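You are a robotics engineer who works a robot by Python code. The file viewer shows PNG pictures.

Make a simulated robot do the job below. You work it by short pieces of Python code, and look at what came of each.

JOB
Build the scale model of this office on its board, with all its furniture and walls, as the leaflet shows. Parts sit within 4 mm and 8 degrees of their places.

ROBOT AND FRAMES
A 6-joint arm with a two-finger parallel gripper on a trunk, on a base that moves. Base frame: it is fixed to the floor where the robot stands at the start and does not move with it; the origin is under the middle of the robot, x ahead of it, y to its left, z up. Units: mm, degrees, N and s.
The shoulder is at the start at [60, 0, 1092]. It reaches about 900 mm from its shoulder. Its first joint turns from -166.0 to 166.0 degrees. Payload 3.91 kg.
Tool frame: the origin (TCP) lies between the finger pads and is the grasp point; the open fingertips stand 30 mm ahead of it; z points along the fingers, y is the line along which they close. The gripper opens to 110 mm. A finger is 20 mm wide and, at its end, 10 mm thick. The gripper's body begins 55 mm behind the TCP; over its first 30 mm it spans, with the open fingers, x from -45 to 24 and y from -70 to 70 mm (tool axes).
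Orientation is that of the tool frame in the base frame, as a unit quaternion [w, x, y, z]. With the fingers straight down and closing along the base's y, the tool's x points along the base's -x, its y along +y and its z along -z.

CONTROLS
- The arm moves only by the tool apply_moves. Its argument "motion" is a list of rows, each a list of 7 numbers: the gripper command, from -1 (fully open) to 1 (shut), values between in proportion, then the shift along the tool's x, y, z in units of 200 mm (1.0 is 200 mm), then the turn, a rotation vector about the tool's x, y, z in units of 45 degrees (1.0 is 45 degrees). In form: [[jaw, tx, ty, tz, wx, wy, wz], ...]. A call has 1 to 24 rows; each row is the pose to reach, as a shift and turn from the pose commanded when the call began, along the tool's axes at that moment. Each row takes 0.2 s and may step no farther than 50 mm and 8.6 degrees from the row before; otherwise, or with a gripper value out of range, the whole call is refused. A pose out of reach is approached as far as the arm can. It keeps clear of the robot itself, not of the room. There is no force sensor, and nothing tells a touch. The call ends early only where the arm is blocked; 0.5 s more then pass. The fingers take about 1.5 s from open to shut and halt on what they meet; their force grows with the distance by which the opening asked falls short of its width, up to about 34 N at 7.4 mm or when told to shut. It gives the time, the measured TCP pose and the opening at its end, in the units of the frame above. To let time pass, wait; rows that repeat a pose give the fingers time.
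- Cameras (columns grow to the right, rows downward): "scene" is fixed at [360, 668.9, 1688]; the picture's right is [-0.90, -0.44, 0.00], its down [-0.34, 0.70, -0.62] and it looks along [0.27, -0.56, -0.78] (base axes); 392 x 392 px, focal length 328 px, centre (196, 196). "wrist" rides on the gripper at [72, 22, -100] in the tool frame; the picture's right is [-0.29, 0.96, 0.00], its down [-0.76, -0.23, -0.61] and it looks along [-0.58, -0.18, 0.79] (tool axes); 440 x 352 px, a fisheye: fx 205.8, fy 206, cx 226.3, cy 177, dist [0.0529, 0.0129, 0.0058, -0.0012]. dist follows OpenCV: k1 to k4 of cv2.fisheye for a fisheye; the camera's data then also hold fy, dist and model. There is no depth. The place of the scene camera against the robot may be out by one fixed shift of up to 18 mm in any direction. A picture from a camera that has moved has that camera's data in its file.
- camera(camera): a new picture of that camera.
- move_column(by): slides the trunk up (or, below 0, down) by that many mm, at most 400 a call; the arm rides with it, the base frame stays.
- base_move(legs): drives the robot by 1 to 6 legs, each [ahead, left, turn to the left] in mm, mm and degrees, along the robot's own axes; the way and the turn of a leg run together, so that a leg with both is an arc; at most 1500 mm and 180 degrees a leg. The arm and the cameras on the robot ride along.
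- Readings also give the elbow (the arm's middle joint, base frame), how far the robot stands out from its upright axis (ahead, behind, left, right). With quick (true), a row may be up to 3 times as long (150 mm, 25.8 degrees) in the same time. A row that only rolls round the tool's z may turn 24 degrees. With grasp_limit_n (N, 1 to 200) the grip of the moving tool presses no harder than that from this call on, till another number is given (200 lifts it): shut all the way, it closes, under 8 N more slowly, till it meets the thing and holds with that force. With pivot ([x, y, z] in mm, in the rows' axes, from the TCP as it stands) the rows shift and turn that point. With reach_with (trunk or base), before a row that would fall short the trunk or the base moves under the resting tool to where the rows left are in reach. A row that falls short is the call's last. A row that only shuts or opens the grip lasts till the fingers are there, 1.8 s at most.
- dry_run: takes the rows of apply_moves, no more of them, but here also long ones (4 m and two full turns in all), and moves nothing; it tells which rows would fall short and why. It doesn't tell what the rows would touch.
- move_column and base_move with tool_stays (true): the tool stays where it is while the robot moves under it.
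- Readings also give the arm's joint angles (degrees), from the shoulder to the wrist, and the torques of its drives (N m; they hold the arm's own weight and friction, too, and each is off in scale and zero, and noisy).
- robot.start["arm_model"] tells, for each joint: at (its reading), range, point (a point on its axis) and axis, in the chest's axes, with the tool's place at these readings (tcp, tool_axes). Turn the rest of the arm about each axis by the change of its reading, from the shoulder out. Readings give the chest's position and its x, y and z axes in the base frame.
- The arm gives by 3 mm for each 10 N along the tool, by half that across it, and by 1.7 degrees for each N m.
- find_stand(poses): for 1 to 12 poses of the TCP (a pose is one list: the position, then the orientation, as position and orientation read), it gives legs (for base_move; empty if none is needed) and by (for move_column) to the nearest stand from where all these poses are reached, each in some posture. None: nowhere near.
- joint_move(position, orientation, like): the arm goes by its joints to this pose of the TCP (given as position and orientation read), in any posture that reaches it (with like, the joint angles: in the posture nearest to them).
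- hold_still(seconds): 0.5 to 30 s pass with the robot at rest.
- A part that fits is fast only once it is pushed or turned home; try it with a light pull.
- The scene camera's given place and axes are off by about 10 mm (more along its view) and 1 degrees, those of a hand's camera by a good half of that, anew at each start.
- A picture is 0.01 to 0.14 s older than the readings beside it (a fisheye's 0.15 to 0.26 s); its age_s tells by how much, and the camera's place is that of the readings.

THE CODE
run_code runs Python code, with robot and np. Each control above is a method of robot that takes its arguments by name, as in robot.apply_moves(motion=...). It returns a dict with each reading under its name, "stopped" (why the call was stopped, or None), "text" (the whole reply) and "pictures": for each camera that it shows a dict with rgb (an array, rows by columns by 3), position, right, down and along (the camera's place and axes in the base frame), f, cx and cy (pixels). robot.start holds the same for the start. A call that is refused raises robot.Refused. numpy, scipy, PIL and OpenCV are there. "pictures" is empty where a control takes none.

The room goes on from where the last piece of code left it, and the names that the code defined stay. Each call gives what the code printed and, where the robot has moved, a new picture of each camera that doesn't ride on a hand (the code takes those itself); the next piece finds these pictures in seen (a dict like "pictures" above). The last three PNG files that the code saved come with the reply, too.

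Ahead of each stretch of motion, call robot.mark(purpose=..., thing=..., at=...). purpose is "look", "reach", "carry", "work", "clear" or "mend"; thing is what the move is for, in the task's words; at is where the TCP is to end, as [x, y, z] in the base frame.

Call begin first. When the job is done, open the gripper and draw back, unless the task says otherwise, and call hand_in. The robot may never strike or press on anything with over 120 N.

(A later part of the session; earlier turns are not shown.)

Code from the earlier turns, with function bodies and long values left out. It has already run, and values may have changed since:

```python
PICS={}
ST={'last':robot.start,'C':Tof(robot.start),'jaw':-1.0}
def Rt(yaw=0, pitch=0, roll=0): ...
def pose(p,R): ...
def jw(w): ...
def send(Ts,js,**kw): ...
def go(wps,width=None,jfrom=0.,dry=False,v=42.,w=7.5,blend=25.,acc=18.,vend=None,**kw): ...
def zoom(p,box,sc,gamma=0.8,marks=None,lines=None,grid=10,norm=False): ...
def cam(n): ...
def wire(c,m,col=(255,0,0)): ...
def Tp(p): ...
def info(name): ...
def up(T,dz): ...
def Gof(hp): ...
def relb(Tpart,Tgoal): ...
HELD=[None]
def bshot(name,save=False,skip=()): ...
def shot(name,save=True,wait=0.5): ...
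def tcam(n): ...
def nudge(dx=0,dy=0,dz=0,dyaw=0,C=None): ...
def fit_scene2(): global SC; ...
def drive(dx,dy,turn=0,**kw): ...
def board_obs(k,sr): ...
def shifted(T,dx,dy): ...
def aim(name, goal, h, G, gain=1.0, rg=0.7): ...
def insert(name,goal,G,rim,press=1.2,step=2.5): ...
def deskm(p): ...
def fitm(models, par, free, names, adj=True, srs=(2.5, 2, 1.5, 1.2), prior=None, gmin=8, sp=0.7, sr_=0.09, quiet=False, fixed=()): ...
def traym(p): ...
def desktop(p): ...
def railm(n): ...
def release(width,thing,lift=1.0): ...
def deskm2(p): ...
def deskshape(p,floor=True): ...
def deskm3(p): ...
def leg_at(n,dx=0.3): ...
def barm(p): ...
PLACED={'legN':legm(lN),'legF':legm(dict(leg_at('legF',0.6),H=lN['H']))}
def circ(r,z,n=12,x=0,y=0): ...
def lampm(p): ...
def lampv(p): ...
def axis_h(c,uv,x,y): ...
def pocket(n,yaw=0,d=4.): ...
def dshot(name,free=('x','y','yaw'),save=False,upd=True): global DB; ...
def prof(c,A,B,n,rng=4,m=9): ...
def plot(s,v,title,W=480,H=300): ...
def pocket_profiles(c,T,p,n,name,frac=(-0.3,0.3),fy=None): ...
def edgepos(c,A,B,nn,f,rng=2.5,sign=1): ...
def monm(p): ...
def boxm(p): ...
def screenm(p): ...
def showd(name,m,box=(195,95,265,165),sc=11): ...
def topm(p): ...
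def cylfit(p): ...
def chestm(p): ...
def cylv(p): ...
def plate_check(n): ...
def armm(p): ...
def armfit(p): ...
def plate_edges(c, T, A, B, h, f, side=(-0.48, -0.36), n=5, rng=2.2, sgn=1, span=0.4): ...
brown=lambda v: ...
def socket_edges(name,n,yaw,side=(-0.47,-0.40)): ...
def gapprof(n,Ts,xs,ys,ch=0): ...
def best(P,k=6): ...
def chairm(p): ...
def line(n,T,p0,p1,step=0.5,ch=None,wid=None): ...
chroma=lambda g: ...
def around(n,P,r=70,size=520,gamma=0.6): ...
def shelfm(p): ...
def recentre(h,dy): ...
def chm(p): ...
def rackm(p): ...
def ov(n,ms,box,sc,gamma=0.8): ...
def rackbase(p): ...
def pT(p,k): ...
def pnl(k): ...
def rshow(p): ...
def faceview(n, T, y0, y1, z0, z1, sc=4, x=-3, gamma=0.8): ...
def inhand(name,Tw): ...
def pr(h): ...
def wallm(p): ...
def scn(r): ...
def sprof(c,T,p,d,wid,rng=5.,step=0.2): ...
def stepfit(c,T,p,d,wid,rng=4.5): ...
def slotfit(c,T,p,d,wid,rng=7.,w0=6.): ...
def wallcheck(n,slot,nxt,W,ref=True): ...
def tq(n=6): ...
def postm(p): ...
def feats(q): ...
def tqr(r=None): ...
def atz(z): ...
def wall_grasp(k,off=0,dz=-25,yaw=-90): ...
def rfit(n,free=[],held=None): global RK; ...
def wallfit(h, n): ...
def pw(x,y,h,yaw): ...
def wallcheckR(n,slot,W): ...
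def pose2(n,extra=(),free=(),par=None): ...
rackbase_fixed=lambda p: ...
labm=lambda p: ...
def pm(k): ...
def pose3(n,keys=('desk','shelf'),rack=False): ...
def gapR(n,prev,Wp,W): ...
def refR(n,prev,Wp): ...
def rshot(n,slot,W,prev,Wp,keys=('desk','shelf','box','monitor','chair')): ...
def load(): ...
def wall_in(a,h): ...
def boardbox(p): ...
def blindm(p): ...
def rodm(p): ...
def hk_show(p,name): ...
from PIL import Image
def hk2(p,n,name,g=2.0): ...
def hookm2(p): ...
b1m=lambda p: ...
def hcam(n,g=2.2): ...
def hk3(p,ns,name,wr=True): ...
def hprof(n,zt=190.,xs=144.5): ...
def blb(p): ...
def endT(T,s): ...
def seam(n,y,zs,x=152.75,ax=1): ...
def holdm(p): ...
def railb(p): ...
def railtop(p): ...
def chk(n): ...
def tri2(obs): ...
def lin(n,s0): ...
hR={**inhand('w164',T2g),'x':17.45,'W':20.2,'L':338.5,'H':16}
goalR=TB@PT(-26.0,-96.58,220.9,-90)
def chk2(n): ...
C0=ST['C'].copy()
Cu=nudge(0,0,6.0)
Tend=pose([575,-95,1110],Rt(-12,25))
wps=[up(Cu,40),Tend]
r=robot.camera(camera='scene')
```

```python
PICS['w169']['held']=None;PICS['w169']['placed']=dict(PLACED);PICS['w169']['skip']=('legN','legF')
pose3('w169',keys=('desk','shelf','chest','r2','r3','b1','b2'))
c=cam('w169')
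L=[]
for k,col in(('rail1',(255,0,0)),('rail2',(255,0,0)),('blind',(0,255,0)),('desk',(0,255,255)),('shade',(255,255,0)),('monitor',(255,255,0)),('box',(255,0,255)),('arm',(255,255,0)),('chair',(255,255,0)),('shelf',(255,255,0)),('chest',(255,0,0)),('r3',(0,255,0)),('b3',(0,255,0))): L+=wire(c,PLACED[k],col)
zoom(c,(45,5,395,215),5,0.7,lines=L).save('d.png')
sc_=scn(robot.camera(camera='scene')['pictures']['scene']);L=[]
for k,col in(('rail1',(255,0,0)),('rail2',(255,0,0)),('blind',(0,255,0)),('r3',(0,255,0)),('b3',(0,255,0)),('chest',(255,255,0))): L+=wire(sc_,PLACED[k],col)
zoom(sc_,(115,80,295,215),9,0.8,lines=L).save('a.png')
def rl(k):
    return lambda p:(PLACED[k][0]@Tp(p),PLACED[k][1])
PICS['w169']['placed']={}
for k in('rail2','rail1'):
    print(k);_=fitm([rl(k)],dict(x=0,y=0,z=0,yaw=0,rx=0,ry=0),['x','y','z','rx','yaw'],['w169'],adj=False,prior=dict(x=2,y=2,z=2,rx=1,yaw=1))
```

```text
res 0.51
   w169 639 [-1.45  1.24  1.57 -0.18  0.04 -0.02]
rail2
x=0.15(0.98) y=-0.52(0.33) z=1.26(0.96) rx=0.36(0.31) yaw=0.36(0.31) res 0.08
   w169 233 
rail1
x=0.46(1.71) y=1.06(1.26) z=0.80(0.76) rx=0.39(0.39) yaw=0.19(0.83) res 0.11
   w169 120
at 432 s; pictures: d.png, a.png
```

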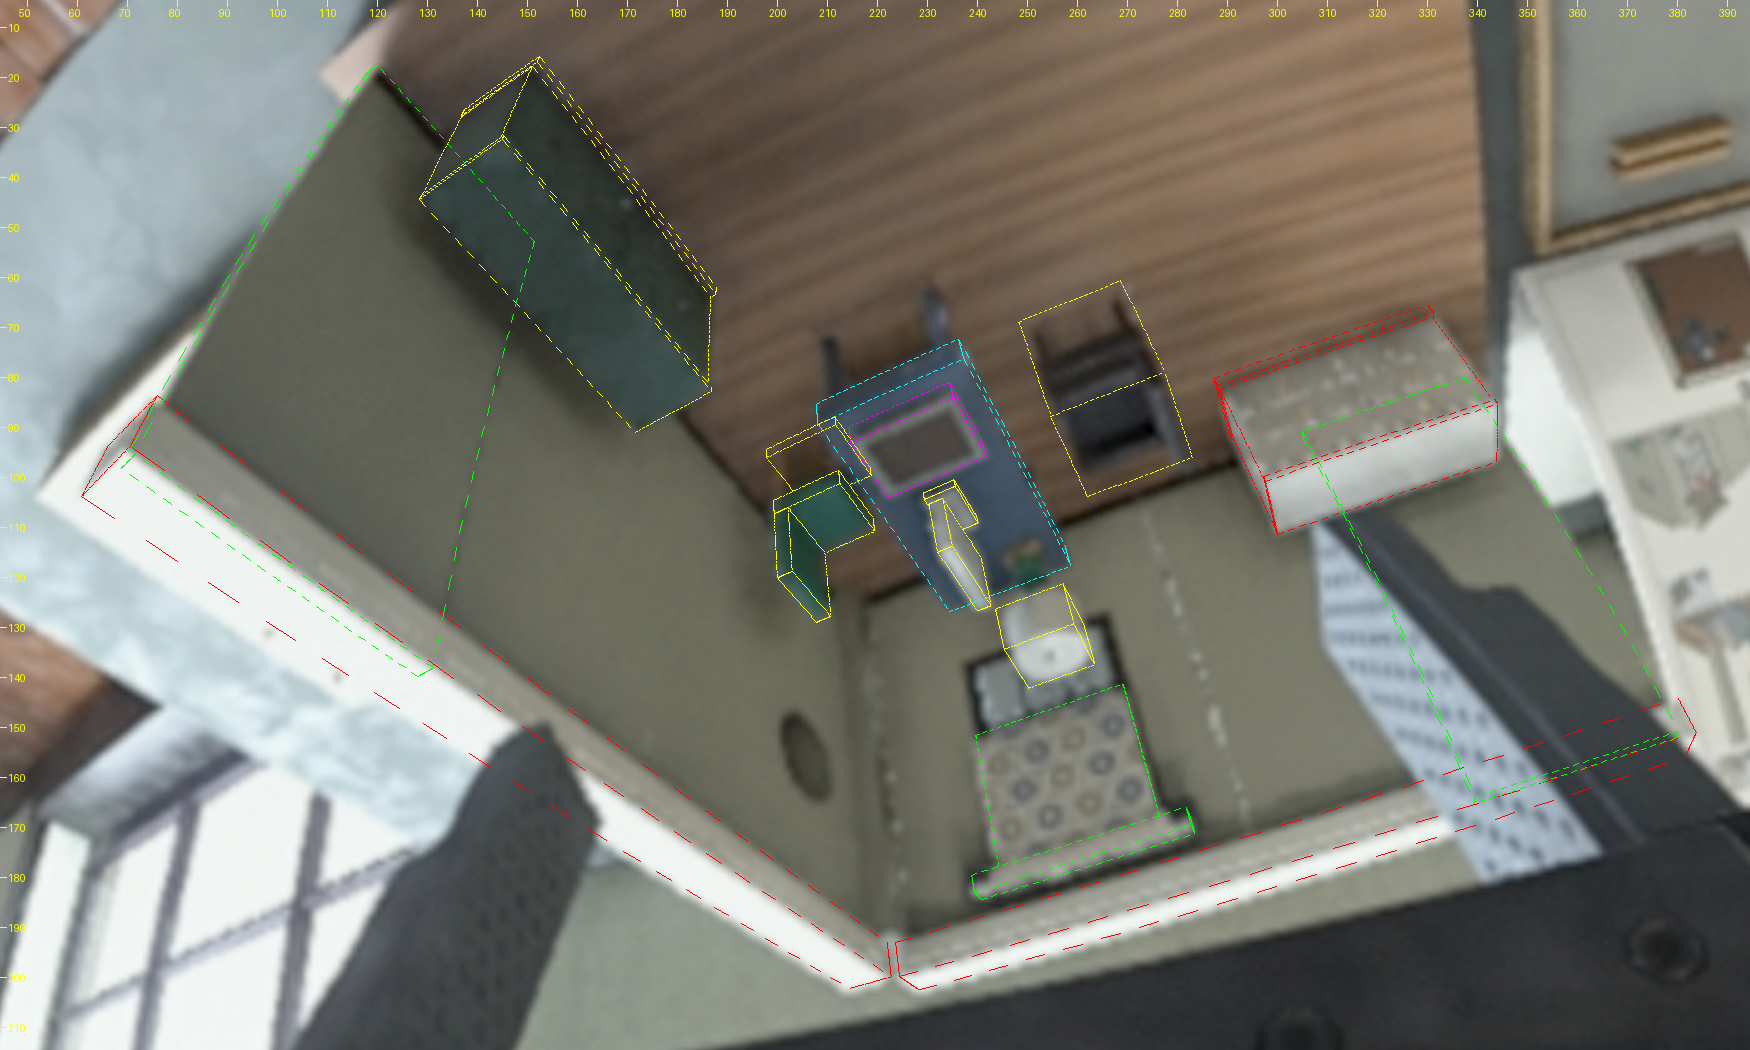

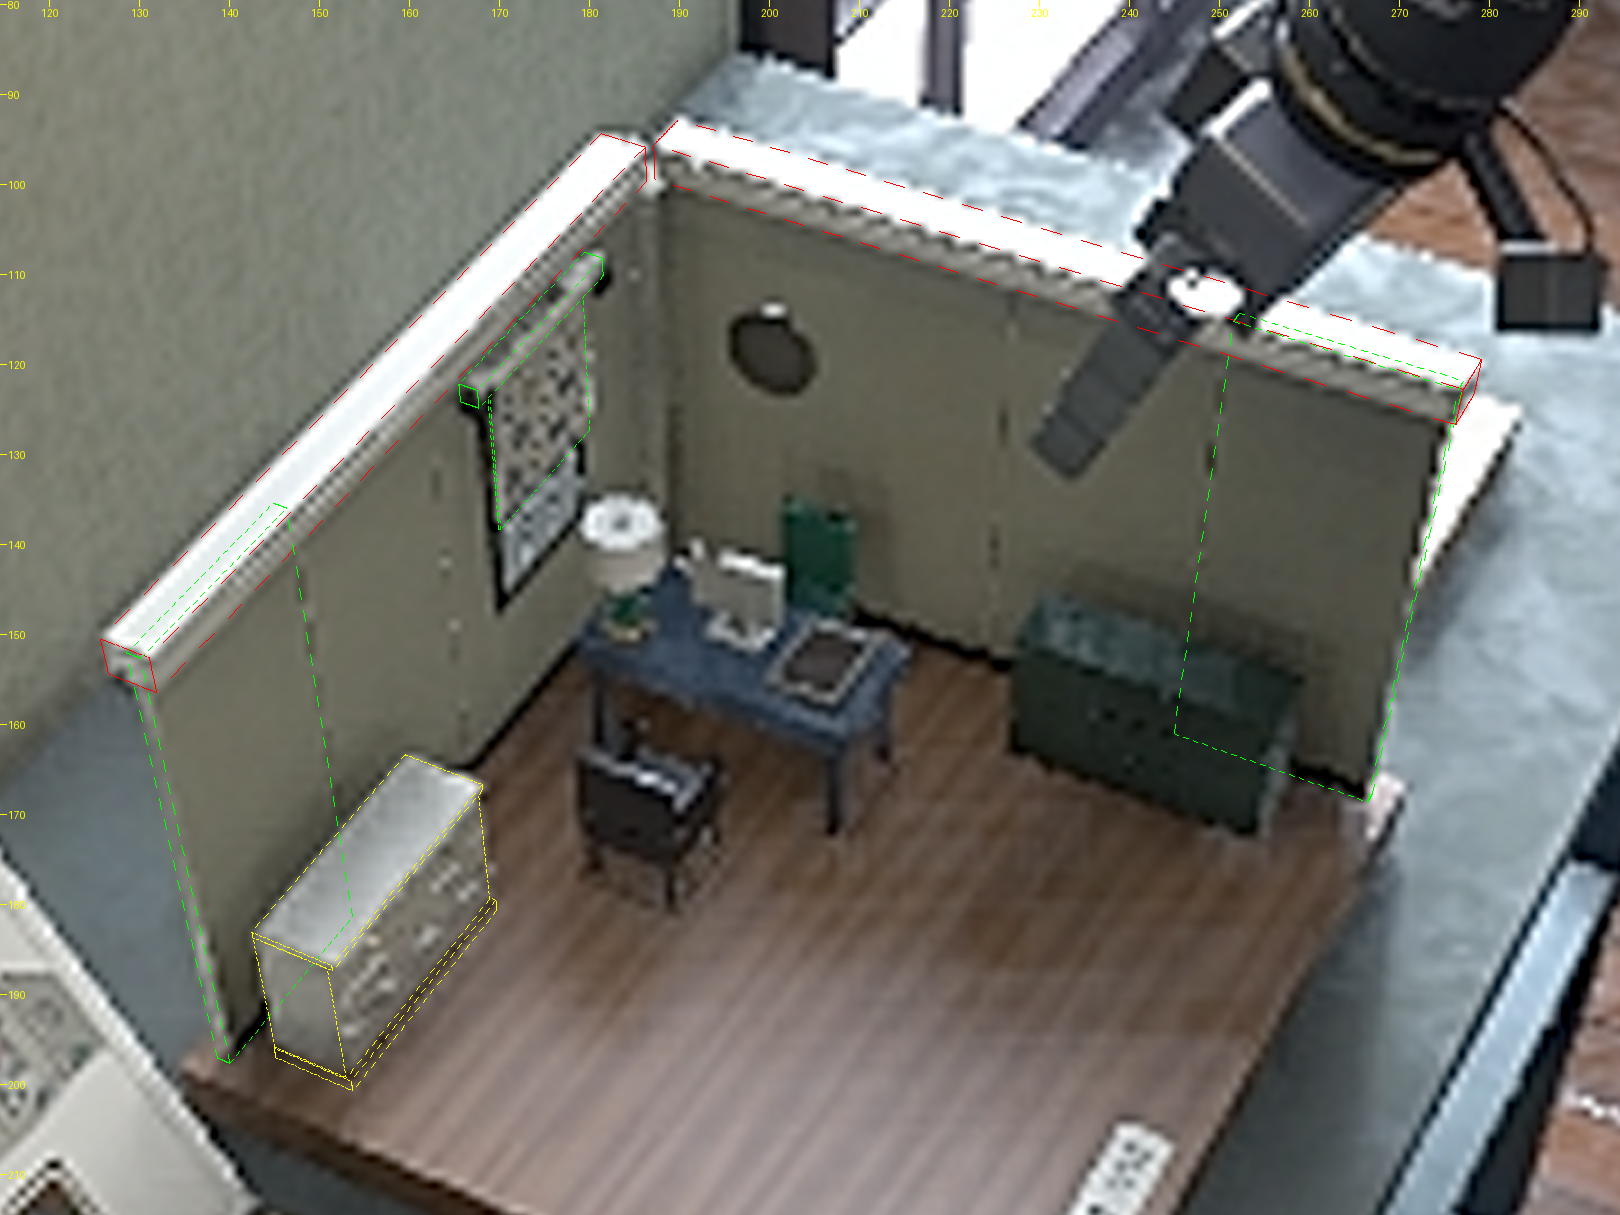

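Request:
hand_in()

```text
Handed in.
```

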